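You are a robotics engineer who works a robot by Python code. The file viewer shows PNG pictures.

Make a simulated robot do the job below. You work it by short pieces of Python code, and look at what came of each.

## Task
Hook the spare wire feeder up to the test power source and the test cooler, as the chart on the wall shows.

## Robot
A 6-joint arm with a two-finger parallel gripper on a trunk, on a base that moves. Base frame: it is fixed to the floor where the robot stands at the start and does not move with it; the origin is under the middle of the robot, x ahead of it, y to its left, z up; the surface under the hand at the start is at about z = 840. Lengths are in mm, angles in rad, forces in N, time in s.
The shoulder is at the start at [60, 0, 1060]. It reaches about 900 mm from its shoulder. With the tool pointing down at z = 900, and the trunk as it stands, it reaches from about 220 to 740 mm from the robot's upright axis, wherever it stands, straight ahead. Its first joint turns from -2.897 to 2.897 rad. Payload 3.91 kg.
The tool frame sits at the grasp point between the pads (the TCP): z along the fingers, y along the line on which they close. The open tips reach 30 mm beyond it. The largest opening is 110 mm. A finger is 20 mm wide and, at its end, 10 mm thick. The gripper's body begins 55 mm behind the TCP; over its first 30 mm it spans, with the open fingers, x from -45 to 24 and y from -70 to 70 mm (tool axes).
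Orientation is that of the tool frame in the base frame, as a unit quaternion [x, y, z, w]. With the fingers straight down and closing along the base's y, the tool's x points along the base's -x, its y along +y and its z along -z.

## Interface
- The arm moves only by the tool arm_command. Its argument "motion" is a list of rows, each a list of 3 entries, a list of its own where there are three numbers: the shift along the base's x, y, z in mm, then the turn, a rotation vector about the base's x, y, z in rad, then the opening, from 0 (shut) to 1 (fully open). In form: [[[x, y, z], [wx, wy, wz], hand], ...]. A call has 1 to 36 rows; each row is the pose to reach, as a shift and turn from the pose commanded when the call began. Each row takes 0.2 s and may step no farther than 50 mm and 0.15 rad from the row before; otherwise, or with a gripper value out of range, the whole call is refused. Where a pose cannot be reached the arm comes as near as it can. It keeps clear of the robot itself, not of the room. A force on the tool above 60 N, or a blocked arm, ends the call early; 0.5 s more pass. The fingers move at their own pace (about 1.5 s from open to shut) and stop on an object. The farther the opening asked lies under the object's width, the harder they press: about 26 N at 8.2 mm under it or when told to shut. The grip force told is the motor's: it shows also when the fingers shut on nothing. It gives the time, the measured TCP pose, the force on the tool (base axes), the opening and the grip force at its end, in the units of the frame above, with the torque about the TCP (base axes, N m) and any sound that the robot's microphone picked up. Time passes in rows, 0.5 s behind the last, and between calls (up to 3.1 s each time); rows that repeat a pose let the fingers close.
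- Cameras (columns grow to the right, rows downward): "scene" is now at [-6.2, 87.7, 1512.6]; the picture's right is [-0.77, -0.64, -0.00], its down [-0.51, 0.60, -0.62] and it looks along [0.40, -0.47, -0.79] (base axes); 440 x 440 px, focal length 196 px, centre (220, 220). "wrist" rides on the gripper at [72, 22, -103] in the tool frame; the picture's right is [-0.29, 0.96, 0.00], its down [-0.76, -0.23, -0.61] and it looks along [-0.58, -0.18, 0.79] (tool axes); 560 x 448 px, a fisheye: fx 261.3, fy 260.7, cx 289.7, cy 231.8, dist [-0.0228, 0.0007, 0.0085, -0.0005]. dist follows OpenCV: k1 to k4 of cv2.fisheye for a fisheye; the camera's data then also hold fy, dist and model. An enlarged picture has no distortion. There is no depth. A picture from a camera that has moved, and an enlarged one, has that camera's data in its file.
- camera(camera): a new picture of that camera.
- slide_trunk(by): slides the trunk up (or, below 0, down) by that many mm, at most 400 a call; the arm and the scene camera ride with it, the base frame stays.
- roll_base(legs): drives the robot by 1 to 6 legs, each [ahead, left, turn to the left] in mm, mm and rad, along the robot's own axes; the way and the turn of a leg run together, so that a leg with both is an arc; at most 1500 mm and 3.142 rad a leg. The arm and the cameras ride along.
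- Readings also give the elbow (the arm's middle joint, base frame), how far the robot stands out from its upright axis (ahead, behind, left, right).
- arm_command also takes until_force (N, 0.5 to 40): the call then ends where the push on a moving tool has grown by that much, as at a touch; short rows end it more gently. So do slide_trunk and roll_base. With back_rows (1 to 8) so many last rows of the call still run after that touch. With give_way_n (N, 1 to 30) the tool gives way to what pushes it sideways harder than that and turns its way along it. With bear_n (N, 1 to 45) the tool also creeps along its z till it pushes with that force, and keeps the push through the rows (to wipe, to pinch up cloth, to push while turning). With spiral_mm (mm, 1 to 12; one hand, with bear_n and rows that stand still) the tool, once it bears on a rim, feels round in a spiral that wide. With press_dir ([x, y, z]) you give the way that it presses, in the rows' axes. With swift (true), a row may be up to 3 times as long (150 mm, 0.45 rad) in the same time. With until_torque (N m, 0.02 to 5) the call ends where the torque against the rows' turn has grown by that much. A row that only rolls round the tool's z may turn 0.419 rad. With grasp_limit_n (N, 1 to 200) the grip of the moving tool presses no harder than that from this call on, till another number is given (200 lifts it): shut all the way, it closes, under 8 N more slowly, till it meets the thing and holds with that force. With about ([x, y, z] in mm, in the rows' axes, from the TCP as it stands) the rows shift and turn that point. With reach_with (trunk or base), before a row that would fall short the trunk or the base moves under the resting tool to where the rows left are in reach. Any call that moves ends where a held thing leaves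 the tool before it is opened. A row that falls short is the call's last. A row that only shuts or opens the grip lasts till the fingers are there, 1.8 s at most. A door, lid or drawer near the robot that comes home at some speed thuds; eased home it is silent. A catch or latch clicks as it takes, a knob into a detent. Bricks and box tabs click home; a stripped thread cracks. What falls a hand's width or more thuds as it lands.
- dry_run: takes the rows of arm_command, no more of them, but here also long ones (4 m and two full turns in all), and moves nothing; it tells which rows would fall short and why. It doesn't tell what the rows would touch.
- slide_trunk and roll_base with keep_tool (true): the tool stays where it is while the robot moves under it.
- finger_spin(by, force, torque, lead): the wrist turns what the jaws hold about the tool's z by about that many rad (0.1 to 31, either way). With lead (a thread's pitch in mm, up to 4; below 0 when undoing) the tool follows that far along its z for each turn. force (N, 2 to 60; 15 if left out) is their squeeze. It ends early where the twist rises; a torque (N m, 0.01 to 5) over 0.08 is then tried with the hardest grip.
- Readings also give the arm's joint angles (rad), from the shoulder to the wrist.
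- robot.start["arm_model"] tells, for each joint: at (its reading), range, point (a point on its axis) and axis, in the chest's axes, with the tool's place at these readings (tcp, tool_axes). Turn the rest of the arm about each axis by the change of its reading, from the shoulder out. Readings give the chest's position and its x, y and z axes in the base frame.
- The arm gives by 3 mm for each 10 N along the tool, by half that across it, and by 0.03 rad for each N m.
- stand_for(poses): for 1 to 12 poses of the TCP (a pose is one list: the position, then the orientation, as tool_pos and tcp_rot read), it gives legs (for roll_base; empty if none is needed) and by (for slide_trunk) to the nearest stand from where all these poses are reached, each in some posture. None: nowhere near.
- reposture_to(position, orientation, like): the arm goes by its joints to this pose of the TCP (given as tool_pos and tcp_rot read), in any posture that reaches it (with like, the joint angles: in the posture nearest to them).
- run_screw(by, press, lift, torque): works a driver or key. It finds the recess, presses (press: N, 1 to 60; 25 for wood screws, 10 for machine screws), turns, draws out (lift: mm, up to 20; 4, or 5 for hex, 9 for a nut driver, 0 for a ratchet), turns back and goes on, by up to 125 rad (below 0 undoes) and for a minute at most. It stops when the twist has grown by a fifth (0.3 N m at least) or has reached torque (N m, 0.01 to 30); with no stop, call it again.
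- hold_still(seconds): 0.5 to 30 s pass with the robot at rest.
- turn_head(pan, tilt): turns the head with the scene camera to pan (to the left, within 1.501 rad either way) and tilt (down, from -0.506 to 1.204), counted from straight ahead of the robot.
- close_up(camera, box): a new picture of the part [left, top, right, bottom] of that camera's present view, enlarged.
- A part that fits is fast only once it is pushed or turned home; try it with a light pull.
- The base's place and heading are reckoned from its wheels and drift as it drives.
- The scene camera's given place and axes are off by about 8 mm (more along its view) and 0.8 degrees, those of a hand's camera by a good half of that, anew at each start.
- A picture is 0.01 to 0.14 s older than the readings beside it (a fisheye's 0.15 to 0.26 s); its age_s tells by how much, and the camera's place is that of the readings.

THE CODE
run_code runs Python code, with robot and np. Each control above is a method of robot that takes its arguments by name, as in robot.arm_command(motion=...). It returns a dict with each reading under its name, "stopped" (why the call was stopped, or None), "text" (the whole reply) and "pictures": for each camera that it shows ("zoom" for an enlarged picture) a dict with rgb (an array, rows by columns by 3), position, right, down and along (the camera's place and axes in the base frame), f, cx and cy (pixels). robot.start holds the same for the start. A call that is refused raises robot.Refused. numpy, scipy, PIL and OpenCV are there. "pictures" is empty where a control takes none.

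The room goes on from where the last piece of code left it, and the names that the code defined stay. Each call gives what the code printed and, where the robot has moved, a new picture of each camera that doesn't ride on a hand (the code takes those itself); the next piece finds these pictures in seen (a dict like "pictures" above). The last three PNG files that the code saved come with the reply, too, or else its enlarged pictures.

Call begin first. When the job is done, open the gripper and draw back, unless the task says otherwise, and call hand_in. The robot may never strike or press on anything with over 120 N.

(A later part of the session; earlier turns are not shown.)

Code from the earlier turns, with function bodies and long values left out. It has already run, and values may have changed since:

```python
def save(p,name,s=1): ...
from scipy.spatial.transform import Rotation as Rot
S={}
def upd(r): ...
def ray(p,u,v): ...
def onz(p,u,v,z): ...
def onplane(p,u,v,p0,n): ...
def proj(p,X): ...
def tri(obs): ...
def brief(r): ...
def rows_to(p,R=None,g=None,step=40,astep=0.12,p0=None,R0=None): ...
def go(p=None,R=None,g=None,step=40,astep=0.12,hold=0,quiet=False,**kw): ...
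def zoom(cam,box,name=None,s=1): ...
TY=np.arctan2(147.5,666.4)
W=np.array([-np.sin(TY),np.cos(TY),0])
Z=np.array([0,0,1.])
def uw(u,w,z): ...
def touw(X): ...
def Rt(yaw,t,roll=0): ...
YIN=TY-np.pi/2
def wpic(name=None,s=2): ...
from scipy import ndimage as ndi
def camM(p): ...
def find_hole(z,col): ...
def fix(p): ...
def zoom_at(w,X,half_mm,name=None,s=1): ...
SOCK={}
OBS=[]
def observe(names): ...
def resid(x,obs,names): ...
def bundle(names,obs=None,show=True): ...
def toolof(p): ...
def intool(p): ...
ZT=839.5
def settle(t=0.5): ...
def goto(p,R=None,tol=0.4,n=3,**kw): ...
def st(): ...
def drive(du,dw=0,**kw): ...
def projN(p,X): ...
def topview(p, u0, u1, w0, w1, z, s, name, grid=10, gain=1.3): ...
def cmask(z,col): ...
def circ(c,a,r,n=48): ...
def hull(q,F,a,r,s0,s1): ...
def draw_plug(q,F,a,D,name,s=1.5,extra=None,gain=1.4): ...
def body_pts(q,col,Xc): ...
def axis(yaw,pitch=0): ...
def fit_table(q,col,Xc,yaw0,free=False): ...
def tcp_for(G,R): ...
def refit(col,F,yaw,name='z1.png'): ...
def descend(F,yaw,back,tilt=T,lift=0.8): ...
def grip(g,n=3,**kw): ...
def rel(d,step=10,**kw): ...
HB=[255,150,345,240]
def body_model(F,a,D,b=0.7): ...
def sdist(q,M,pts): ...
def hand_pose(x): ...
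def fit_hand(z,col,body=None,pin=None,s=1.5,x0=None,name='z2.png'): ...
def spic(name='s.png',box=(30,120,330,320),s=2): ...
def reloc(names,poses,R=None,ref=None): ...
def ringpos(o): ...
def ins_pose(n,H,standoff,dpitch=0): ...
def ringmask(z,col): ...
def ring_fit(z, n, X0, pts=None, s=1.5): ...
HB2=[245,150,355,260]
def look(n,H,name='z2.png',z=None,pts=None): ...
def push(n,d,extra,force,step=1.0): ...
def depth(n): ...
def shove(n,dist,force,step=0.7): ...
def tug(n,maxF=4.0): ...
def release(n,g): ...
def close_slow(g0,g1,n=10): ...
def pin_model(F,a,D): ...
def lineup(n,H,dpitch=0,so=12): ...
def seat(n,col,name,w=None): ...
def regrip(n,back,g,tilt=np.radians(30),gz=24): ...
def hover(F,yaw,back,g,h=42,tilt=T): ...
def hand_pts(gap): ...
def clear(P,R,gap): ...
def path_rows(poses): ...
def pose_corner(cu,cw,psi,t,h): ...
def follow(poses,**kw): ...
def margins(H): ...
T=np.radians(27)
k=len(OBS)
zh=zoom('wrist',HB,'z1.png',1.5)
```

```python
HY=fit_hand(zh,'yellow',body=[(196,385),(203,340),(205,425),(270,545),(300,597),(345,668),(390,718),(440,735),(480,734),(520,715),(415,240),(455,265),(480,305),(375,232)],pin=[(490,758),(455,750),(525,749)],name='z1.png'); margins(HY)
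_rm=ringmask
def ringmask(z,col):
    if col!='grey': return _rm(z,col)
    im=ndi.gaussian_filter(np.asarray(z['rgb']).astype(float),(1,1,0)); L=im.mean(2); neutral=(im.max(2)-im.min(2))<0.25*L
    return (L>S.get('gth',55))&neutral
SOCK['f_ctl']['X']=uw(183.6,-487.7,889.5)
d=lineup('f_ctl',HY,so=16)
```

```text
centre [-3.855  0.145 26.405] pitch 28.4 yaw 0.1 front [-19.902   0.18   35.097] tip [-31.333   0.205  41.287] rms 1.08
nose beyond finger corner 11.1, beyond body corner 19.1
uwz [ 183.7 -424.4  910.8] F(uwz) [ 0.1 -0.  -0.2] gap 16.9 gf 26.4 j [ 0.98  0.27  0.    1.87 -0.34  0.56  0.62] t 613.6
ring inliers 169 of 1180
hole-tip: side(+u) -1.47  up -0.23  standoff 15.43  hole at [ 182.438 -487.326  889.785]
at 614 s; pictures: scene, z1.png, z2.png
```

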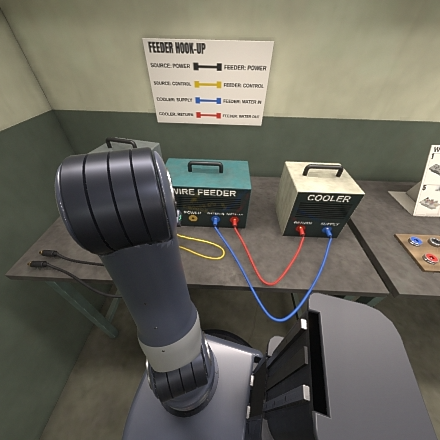

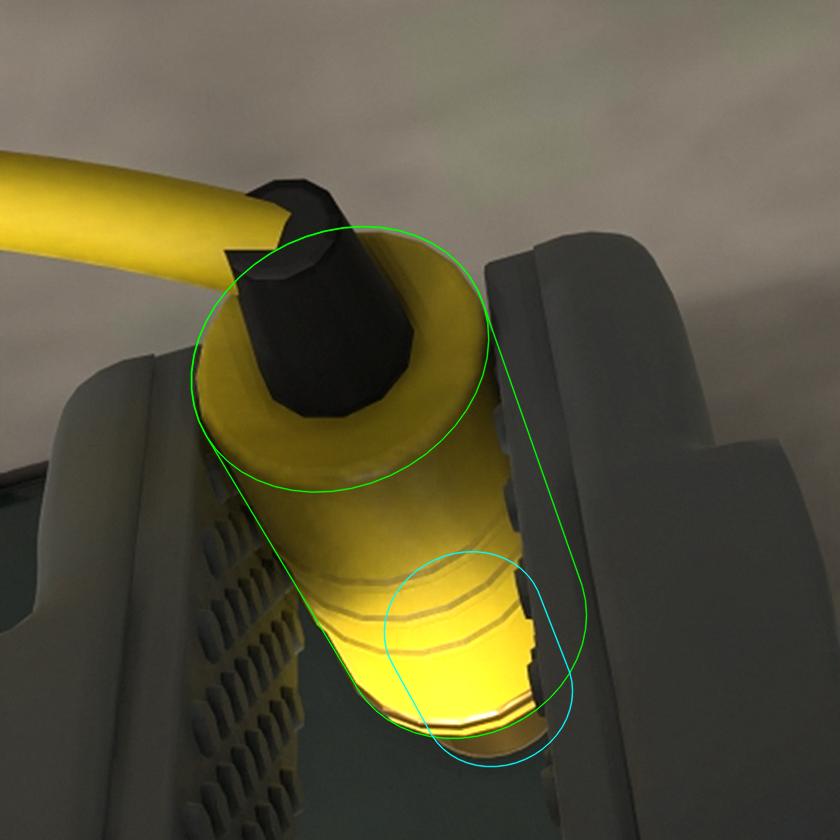

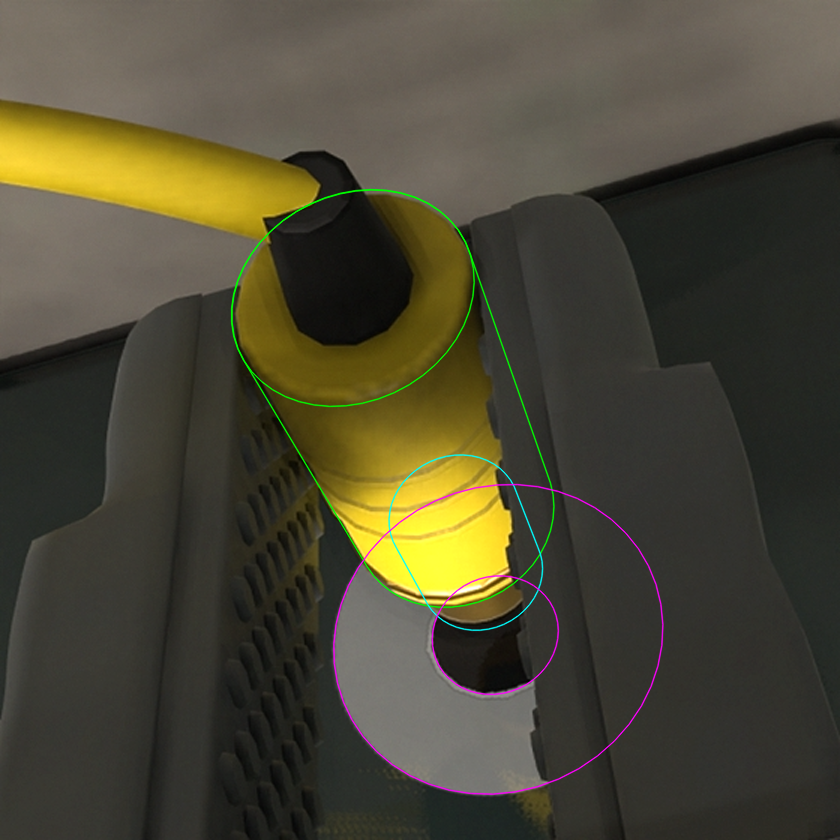

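```python
r=push('f_ctl',d,13,8)
if depth('f_ctl')[0]>4:
    r=shove('f_ctl',13,22)
z=zoom('wrist',HB2,'z2.png',1.5)
```

```text
["stopped in row 17: the force on the tool changed by as much as was asked; the commanded pose now lies on the row's line, as far along as the tool got"]
uwz [ 183.3 -446.5  912.3] F(uwz) [0.3 1.5 0.2] gap 16.9 gf 26.2 j [ 1.01  0.32  0.    1.8  -0.3   0.57  0.57] t 617.6
pin depth [6.61 1.1  1.73]
['mean force: [-4.11, 19.06, 5.24]', 'heard: snap']
uwz [ 183.6 -451.7  911.7] F(uwz) [ 0.1 19.2  4.7] gap 16.9 gf 26.3 j [ 1.01  0.34  0.    1.78 -0.29  0.58  0.55] t 622.0
pin depth [11.8   1.38  1.13]
at 622 s; pictures: scene, z2.png
```

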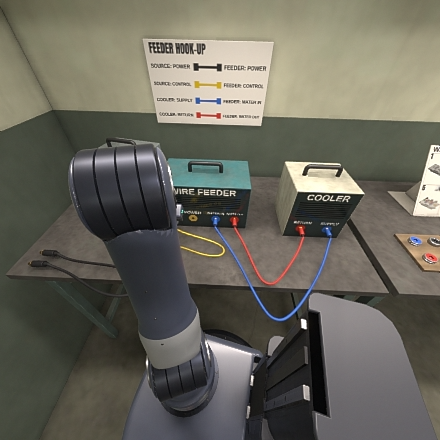

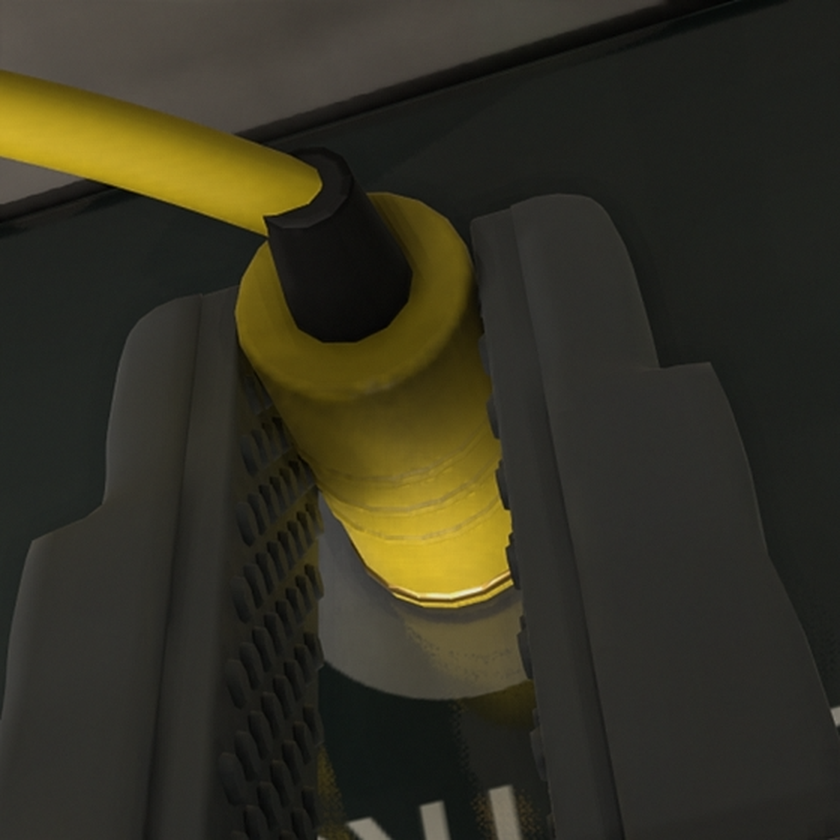

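```python
S['d0']=depth('f_ctl')[0]; tug('f_ctl',3.5); release('f_ctl',0.33)
go(uw(275,-420,990),Rt(YIN,np.radians(8)),step=25,hold=2,quiet=True); settle()
_=seat('f_ctl','yellow','z1.png')
go(uw(230,-330,1010),Rt(YIN+0.5,np.radians(0)),step=25,hold=2,quiet=True); settle()
w11=wpic('w.png')
topview(fix(w11),-80,400,-500,-180,ZT+5,2.2,'t.png',grid=20)
```

```text
17.5 11.76  | 12.3 11.78  | 9.6 11.68  | 6.0 11.54  | 1.4 11.44  | 0.3 11.46  | -1.9 11.34  | -3.8 10.89  | 
uwz [ 182.3 -452.7  910. ] F(uwz) [-0.4  0.8  0.1] gap 36.6 gf 0.0 j [ 1.02  0.34  0.    1.79 -0.3   0.56  0.56] t 629.4
uwz [ 182.8 -424.7  964.8] F(uwz) [-0.8  0.1 -0.4] gap 36.6 gf 0.0 j [ 0.99  0.19  0.    1.78 -0.26  0.72  0.52] t 631.0
ring inliers 128 of 2534
at 635 s; pictures: scene, z1.png, w.png, t.png
```

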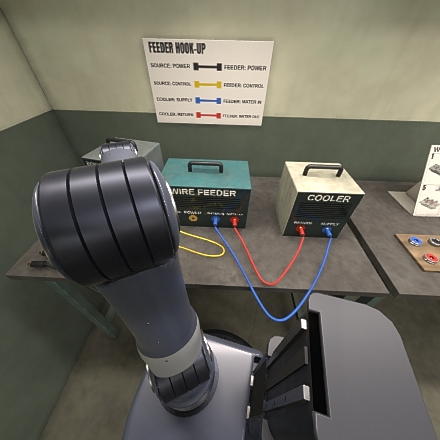

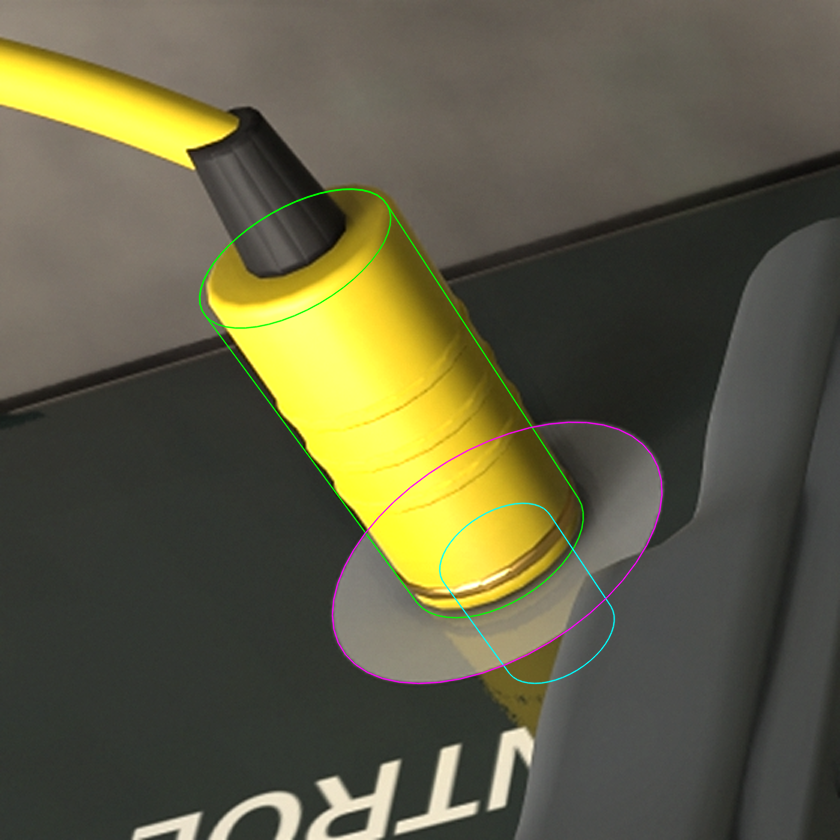

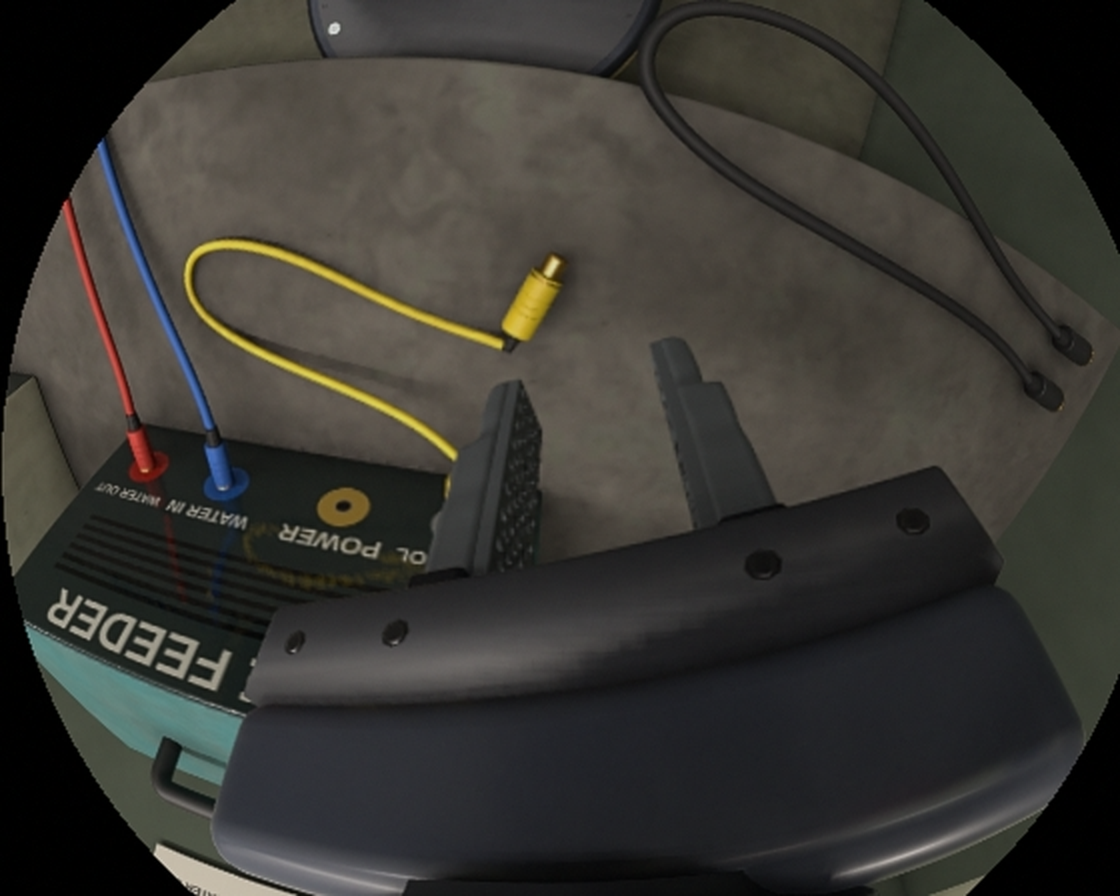

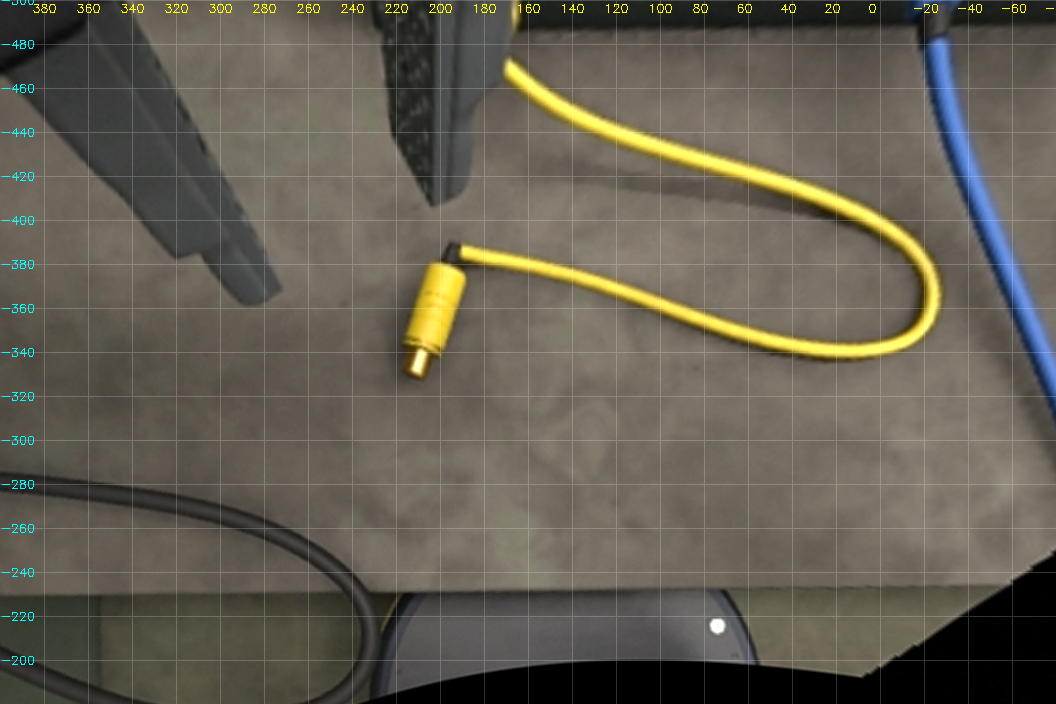

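```python
X=uw(203,-360,ZT+9)
q=fix(zoom_at(w11,X,38)); topview(q,170,235,-400,-320,ZT+9,11,'t.png',grid=5,gain=1.0)
Fy=uw(208,-343,ZT+9); yy=TY+np.radians(75)
R=Rt(yy-np.radians(10),0); P=Fy-axis(yy)*22; P[2]=ZT+31; clear(P,R,36)
print(robot.dry_run(motion=path_rows([(uw(220,-345,960),Rt(TY,0)),(P+Z*60,R),(P,R)]))['text'])
```

```text
fingers u 165.0 239.0 w -389.0 -340.0 z 840.5
body u 122.0 289.0 w -427.0 -289.0 z 925.5
camera u 125.0 187.0 w -453.0 -393.0 z 960.5
every row is in reach
at 635 s; pictures: scene, t.png
```

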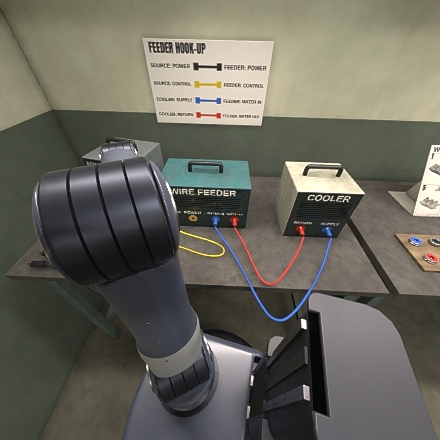

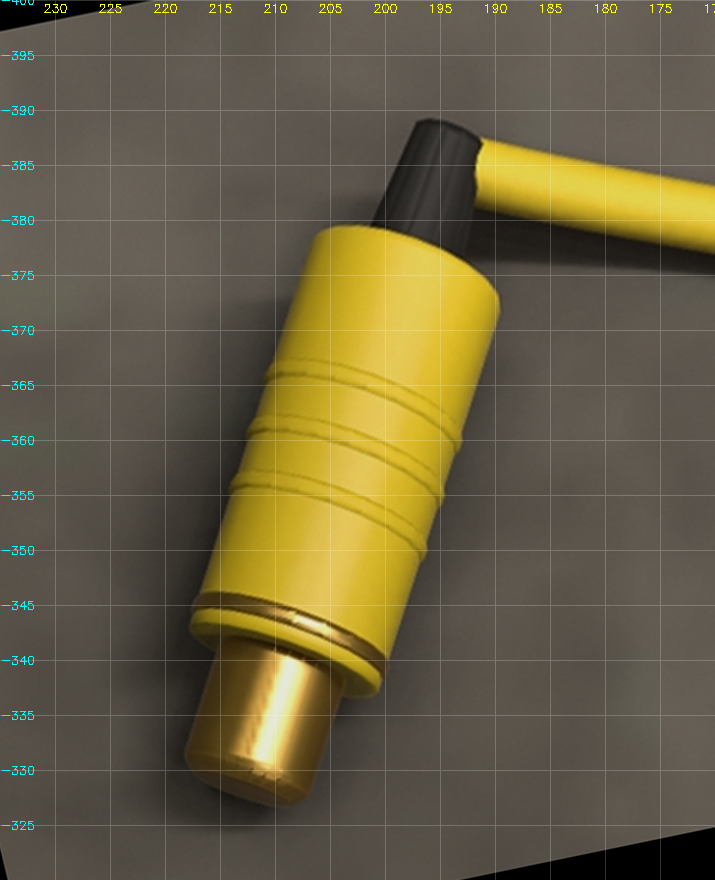

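```python
Fy=uw(209,-340,ZT+9); yy=TY+np.radians(72.8); yh=yy-np.radians(6)
R=Rt(yh,0); P=Fy-axis(yy)*19; P[2]=ZT+30
go(uw(220,-345,960),Rt(TY,0),step=20,quiet=True); go(P+Z*50,R,g=0.31,step=20,quiet=True); goto(P+Z*16,R,step=8,tol=0.8,n=2)
r=go(P-Z*3,R,step=1.5,until_force=3,quiet=True); rel(Z*1.2); st()
w=wpic('w.png',1.5)
close_slow(0.31,0.13,5); grip(0.0)
rel(Z*12,step=4)
go(uw(260,-370,883),Rt(TY+0.1,0),step=5,astep=0.05,quiet=True)
go(uw(330,-410,883),Rt(TY-np.radians(50),0),step=5,astep=0.05,quiet=True); settle(1); st()
w=wpic('w2.png',1.5)
```

```text
{'stopped': "stopped in row 13: the force on the tool changed by as much as was asked; the commanded pose now lies on the row's line, as far along as the tool got", 'clock': 646.1, 'tool_pos': [275.3, -306.6, 869.7], 'tcp_rot': [-0.636, 0.772, 0.0, 0.0], 'contact_force': [0.1, 0.5, 2.0], 'torque': [0.04, -0.01, -0.01], 'finger_gap': 33.9, 'grasp_force': 0.1, 'joint angles': [0.963, 0.389, 0.0, 1.773, 0.0, 0.979, -2.34]}
uwz [ 201.9 -358.8  870.2] F(uwz) [-0.4 -0.1 -0.5] gap 33.9 gf 0.0 j [ 0.97  0.39  0.    1.77  0.    0.98 -2.34] t 646.7
uwz [ 201.8 -360.   870.5] F(uwz) [-0.1 -0.1  1.1] gap 16.6 gf 23.5 j [ 0.97  0.39  0.    1.77  0.    0.99 -2.35] t 649.1
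uwz [ 328.9 -409.7  881.5] F(uwz) [ 0.8 -0.4 -0.9] gap 16.6 gf 23.4 j [ 0.76  0.61  0.    1.38 -0.    1.14 -0.09] t 660.3
at 660 s; pictures: scene, w.png, w2.png
```

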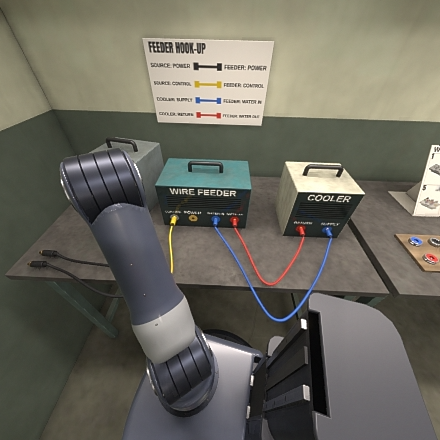

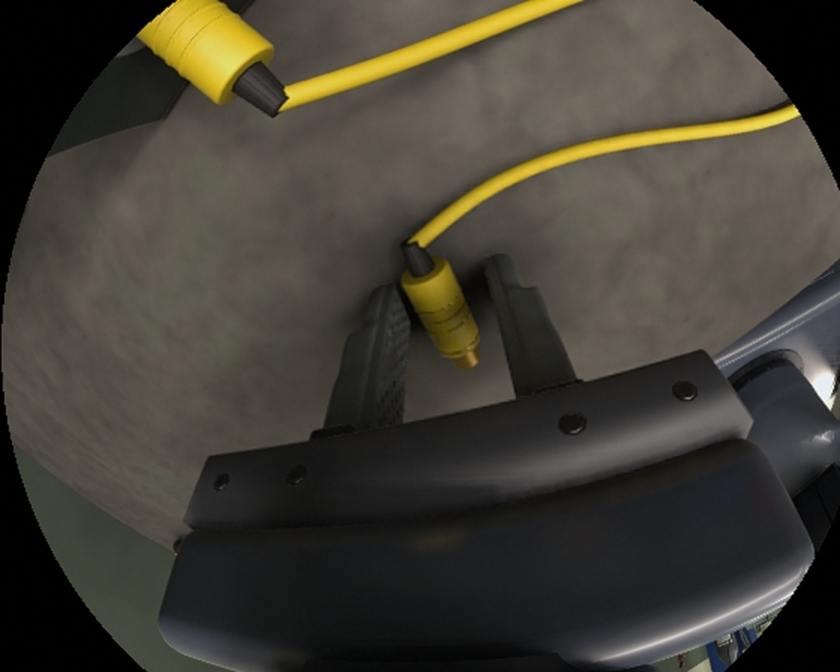

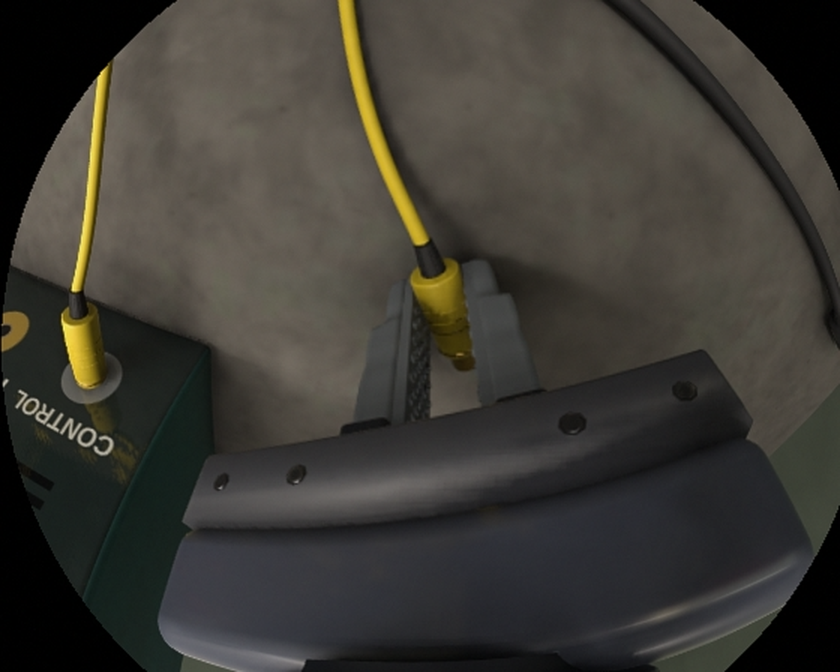

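```python
yh=TY-np.radians(60); R0=Rt(yh,0)
goto(uw(345,-450,880),R0,step=5,astep=0.05,tol=1,n=1)
r=rel(-Z*14,step=1.2,until_force=3); rel(Z*1.2); settle(); st()
c=touw(S['p'])
grip(0.195,3)
ps=[pose_corner(c[0]-4*np.cos(np.radians(60))*f,c[1]+4*np.sin(np.radians(60))*f,yh,np.radians(27*f),1.5) for f in np.linspace(0,1,13)[1:]]
follow(ps,until_force=8); settle(); st()
zoom('wrist',HB,'z1.png',1.2)
grip(0.0,4)
zh=zoom('wrist',HB,'z2.png',1.5)
```

```text
stopped in row 11: the force on the tool changed by as much as was asked; the commanded pose now lies on the row's line, as far along as the tool got
uwz [ 344.1 -447.7  871.1] F(uwz) [-0.4 -0.3 -0.1] gap 16.6 gf 22.8 j [ 0.78  0.72  0.    1.24 -0.    1.18  0.06] t 667.9
uwz [ 343.9 -447.9  871.1] F(uwz) [-0.2 -0.2  0.4] gap 21.8 gf 0.1 j [ 0.78  0.72  0.    1.24 -0.    1.18  0.06] t 668.8
uwz [ 336.9 -433.9  873.3] F(uwz) [ 0.6 -0.3  0. ] gap 21.8 gf 0.1 j [ 0.76  0.5   0.    1.67 -0.06  0.49  0.11] t 672.2
uwz [ 336.2 -434.   874.3] F(uwz) [-0.2  0.4 -1.1] gap 16.9 gf 26.0 j [ 0.76  0.5   0.    1.67 -0.06  0.5   0.11] t 673.4
at 673 s; pictures: scene, z1.png, z2.png
```

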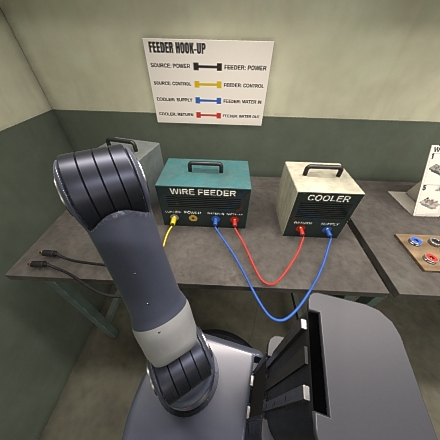

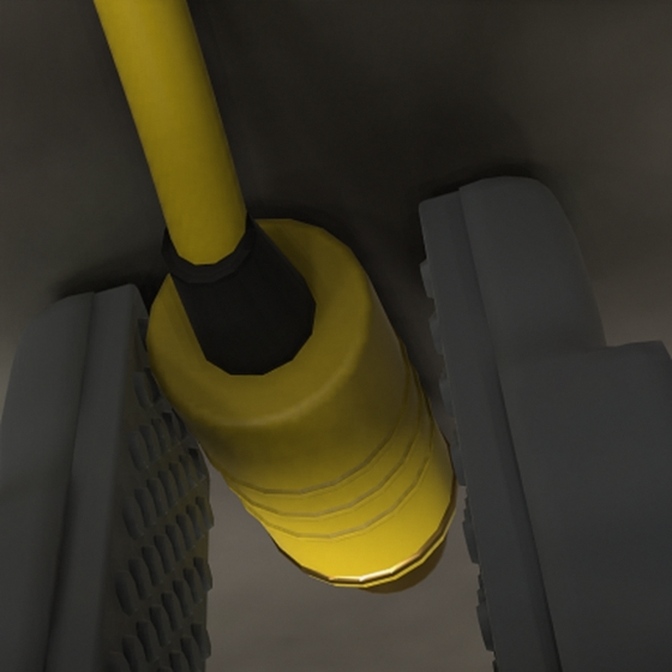

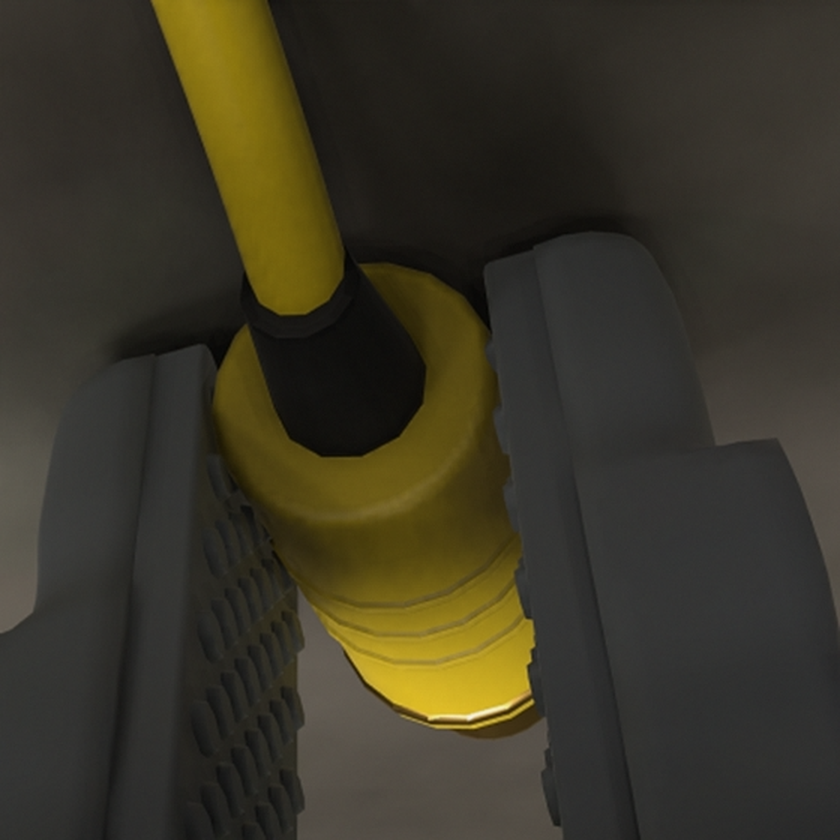

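```python
sa=np.radians(-12.2); NS=Rot.from_rotvec(Z*sa).apply(W); US=np.cross(NS,Z)
YS=YIN+sa; RS=Rt(YS,np.radians(28))
go(S['p']+Z*30,step=5,quiet=True)
go(uw(440,-470,935),RS,step=6,astep=0.04,quiet=True); settle(1); st()
w=wpic('w.png',2)
```

```text
uwz [ 440.8 -470.2  935. ] F(uwz) [ 0.2 -1.  -0.2] gap 16.8 gf 25.8 j [ 0.52  0.74  0.    1.09 -0.48  1.11  1.22] t 680.4
at 680 s; pictures: scene, w.png
```

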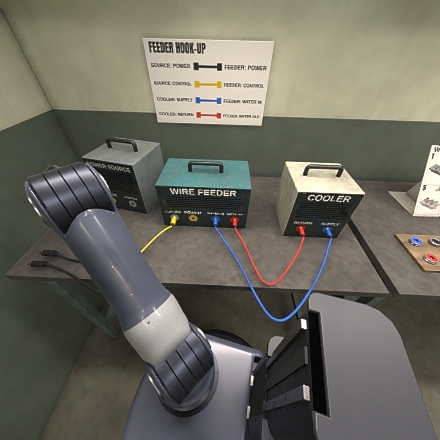

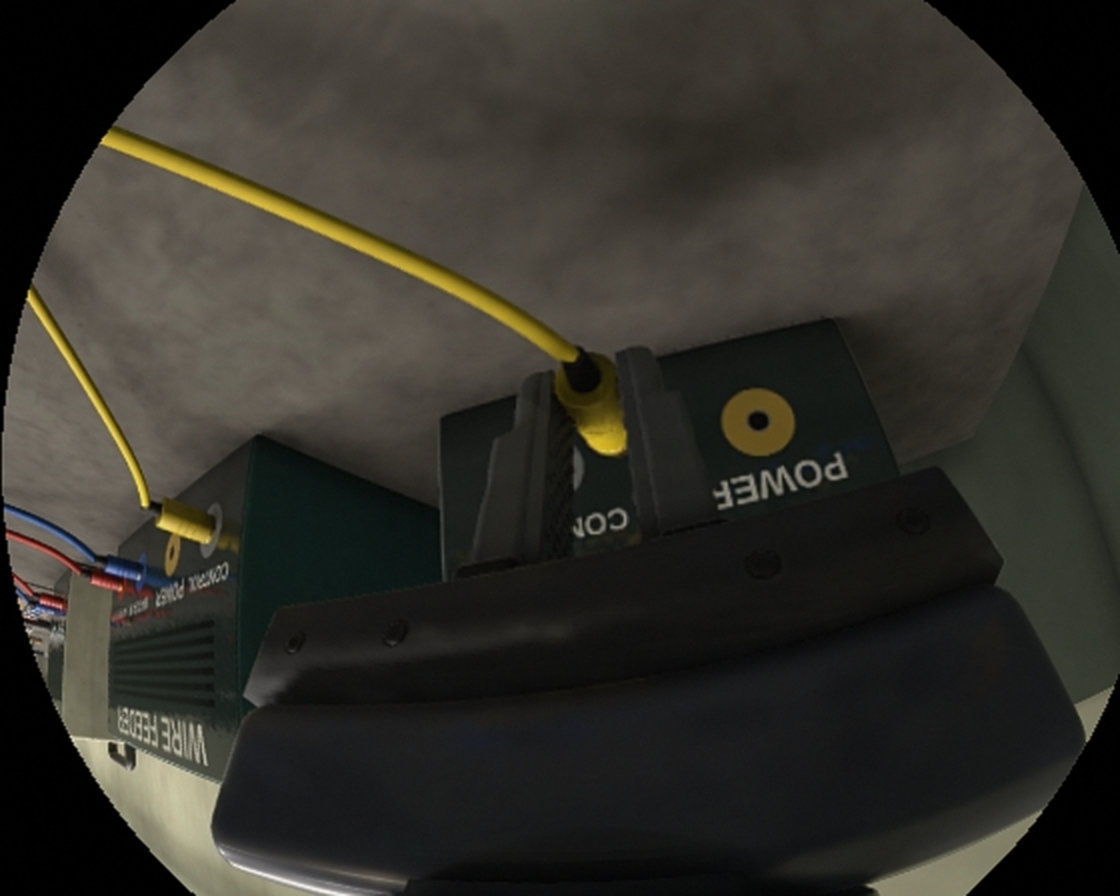

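```python
q=fix(w)
SOCK['s_pow']=dict(col='gold',X=onz(q,758/2,421/2,889.5),n=NS,Rr=17.1,Ri=SOCK['f_pow']['Ri'])
SOCK['s_ctl']=dict(col='grey',X=SOCK['s_pow']['X']-US*100,n=NS,Rr=17.1,Ri=SOCK['f_ctl']['Ri'])
print(touw(SOCK['s_pow']['X']),touw(SOCK['s_ctl']['X']))
a,b=onz(q,441/2,417/2,ZT),onz(q,833/2,319/2,ZT); print(touw(a),touw(b),np.degrees(np.arctan2(*(touw(b)-touw(a))[[1,0]])))
k=len(OBS); print(observe(['s_pow']))
for p in [uw(345,-455,930),uw(340,-470,945)]:
    go(p,RS,step=6,quiet=True); settle(1); print(observe(['s_pow','s_ctl']))
for o in OBS[k:]: print(o['n'],touw(ringpos(o)),touw(onz(fix(o['z']),*o['uv'],889.5)))
w=wpic('w.png',2); zh=zoom('wrist',HB,'z1.png',1.5)
```

```text
[ 477.677 -584.16   889.5  ] [ 379.935 -563.027  889.5  ]
[ 319.953 -554.589  839.5  ] [ 535.3   -601.112  839.5  ] -12.190620552748804
['s_pow']
['s_pow', 's_ctl']
['s_pow', 's_ctl']
s_pow [ 477.99  -582.448  890.49 ] [ 477.954 -584.572  889.5  ]
s_pow [ 478.587 -581.579  889.405] [ 478.499 -581.357  889.5  ]
s_ctl [ 380.21  -562.801  888.582] [ 380.267 -560.836  889.5  ]
s_pow [ 477.749 -581.236  888.951] [ 477.266 -580.176  889.5  ]
s_ctl [ 379.487 -561.594  888.678] [ 379.478 -560.151  889.5  ]
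at 687 s; pictures: scene, w.png, z1.png
```

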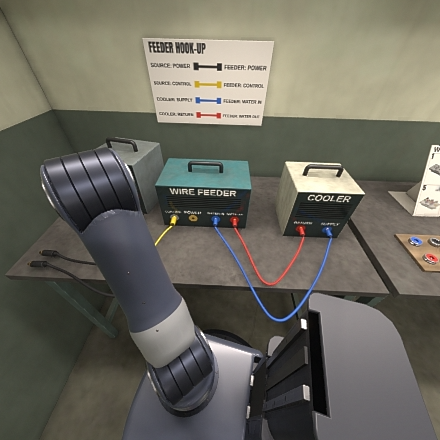

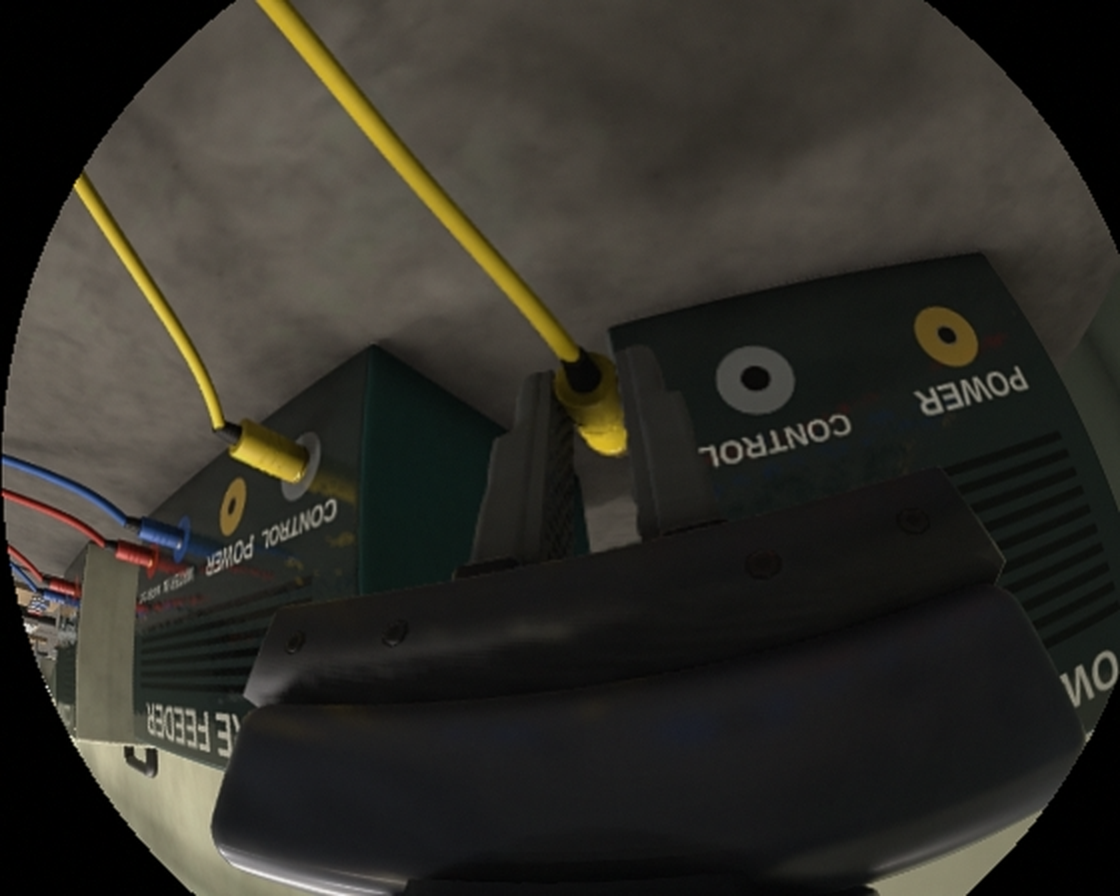

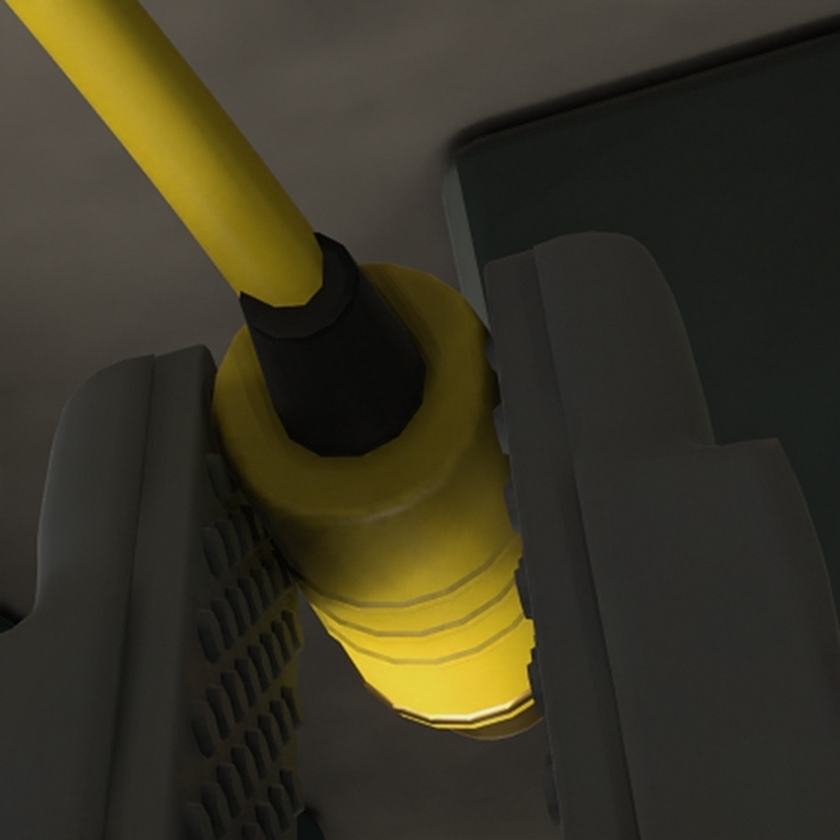

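```python
SOCK['s_ctl']['X']=uw(379.8,-561.8,889.0); SOCK['s_pow']['X']=uw(478,-582.3,889.5)
HY=fit_hand(zh,'yellow',body=[(214,410),(220,370),(222,450),(275,550),(305,598),(345,652),(395,712),(440,729),(475,728),(515,714),(425,272),(462,295),(485,328),(380,263)],pin=[(490,740),(465,736),(525,730)],name='z1.png'); margins(HY)
d=lineup('s_ctl',HY,so=16)
```

```text
centre [-6.527  0.043 29.111] pitch 32.7 yaw -0.2 front [-21.891  -0.031  38.96 ] tip [-32.835  -0.083  45.975] rms 1.28
nose beyond finger corner 14.8, beyond body corner 29.6
uwz [ 394.7 -495.   909.4] F(uwz) [-0.4  0.5 -0.7] gap 16.9 gf 26.5 j [ 0.59  0.71  0.    1.24 -0.58  0.94  1.26] t 693.9
ring inliers 153 of 1234
hole-tip: side(+u) -1.05  up 0.35  standoff 16.16  hole at [ 379.572 -562.314  889.22 ]
at 694 s; pictures: scene, z1.png, z2.png
```

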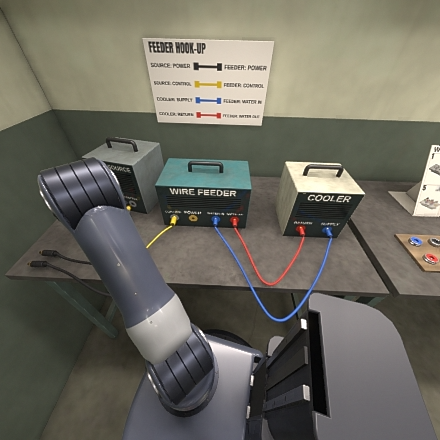

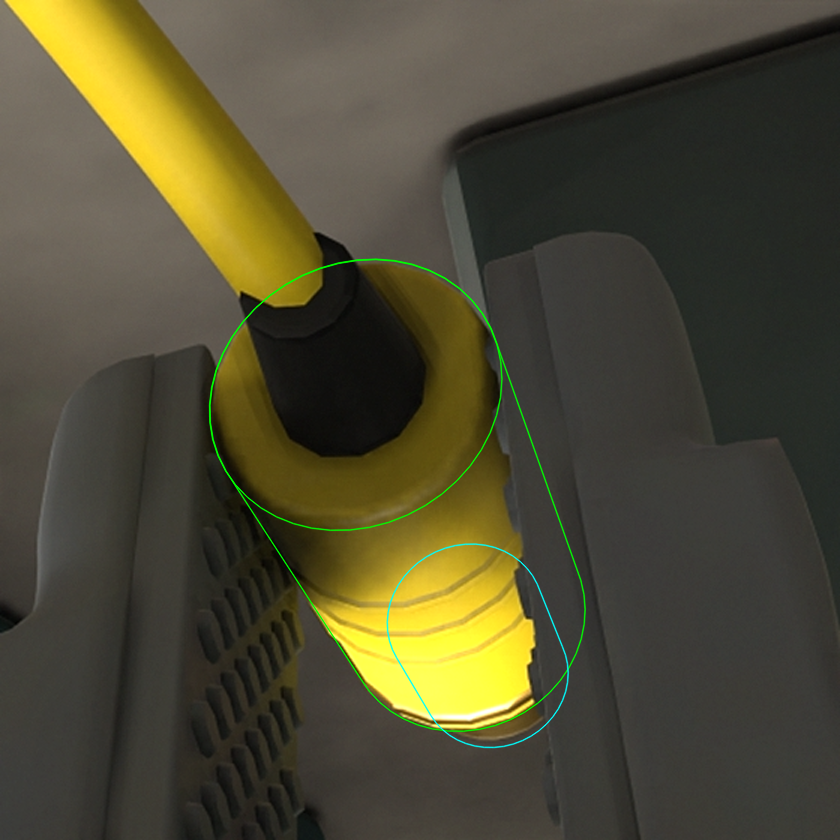

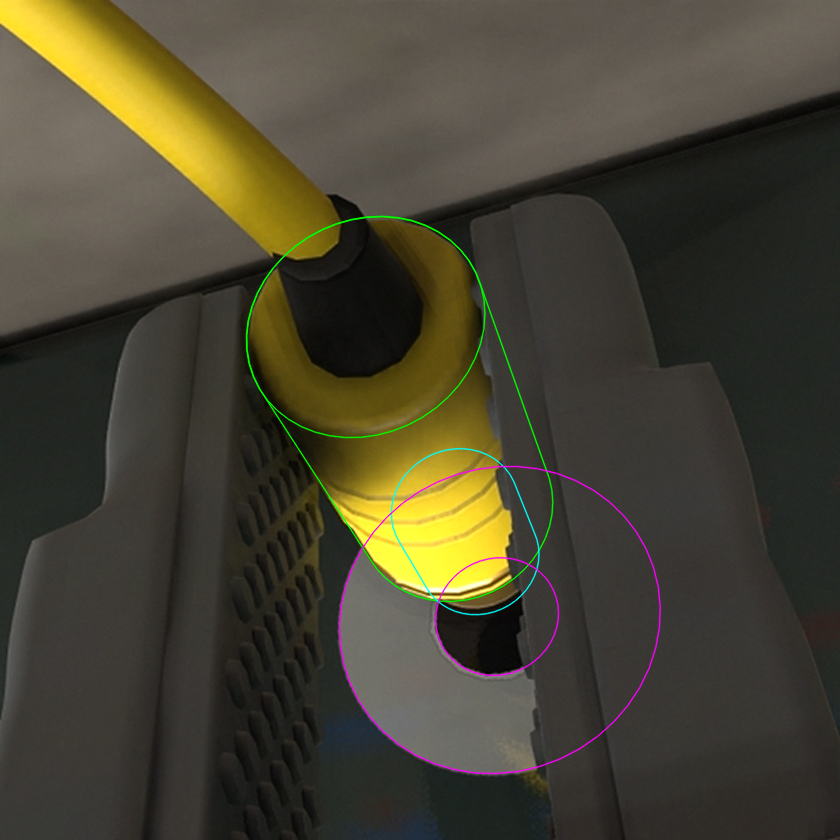

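```python
r=push('s_ctl',d,13,8)
if depth('s_ctl')[0]>4:
    r=shove('s_ctl',14,23)
z=zoom('wrist',HB2,'z2.png',1.5)
```

```text
["stopped in row 17: the force on the tool changed by as much as was asked; the commanded pose now lies on the row's line, as far along as the tool got"]
uwz [ 388.6 -516.2  911. ] F(uwz) [1.4 1.3 1.2] gap 16.9 gf 25.8 j [ 0.63  0.74  0.    1.18 -0.56  0.93  1.2 ] t 697.9
pin depth [ 5.83 -0.36  1.25]
['mean force: [-0.54, 17.78, 2.45]', 'heard: snap']
uwz [ 388.9 -521.4  911.6] F(uwz) [ 3.6 18.2  2.9] gap 16.8 gf 25.9 j [ 0.64  0.75  0.    1.15 -0.53  0.95  1.18] t 702.4
pin depth [10.84  1.02  1.85]
at 702 s; pictures: scene, z2.png
```

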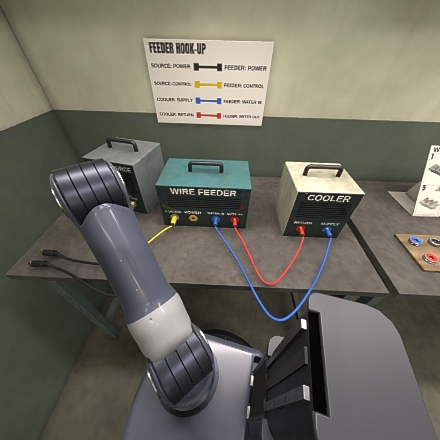

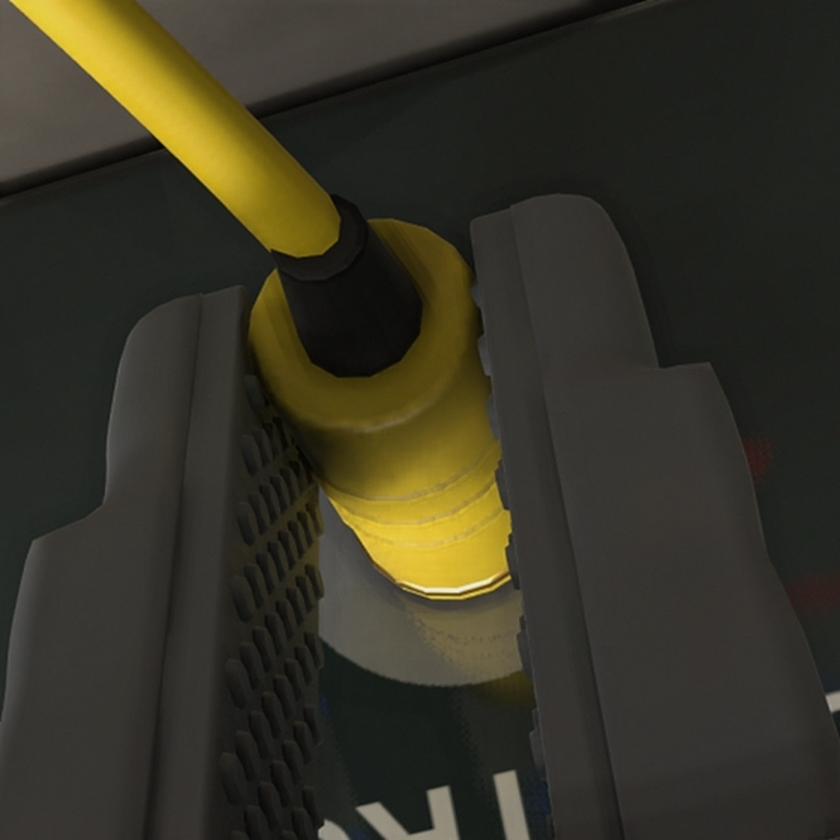

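```python
def finish(n,g,maxF=3.5):
    S['d0']=depth(n)[0]; tug(n,maxF)
    shove(n,9,20); rel(SOCK[n]['n']*5.5,step=1.5); settle(); st()
    grip(g,4); rel(Z*55+SOCK[n]['n']*25,step=12)
finish('s_ctl',0.33)
go(uw(480,-505,990),Rt(YS,np.radians(8)),step=25,hold=2,quiet=True); settle()
_=seat('s_ctl','yellow','z1.png')
go(uw(500,-330,1080),Rt(TY-0.5,np.radians(-15)),step=25,hold=2,quiet=True); settle()
w12=wpic('w.png')
topview(fix(w12),100,720,-620,-130,ZT+5,1.8,'t.png',grid=20)
```

```text
15.9 10.84  | 13.5 10.84  | 8.3 10.74  | 5.7 10.74  | 4.1 10.64  | 1.7 10.54  | -1.4 10.44  | -1.9 10.44  | -4.1 11.94  | 
['mean force: [-2.15, 17.71, 2.55]']
uwz [ 389.1 -521.   912. ] F(uwz) [ 1.9 17.6  1.5] gap 16.8 gf 26.2 j [ 0.64  0.75  0.    1.15 -0.53  0.96  1.18] t 711.9
pin depth [10.44  1.12  2.25]
uwz [ 389.  -520.9  911.7] F(uwz) [0.7 4.4 1.2] gap 16.8 gf 25.7 j [ 0.64  0.75  0.    1.16 -0.55  0.95  1.19] t 713.3
uwz [ 387.5 -521.5  911.3] F(uwz) [ 0.   0.5 -0.3] gap 36.5 gf 0.2 j [ 0.64  0.75  0.    1.16 -0.54  0.95  1.19] t 715.1
ring inliers 78 of 1847
at 722 s; pictures: scene, z1.png, w.png, t.png
```

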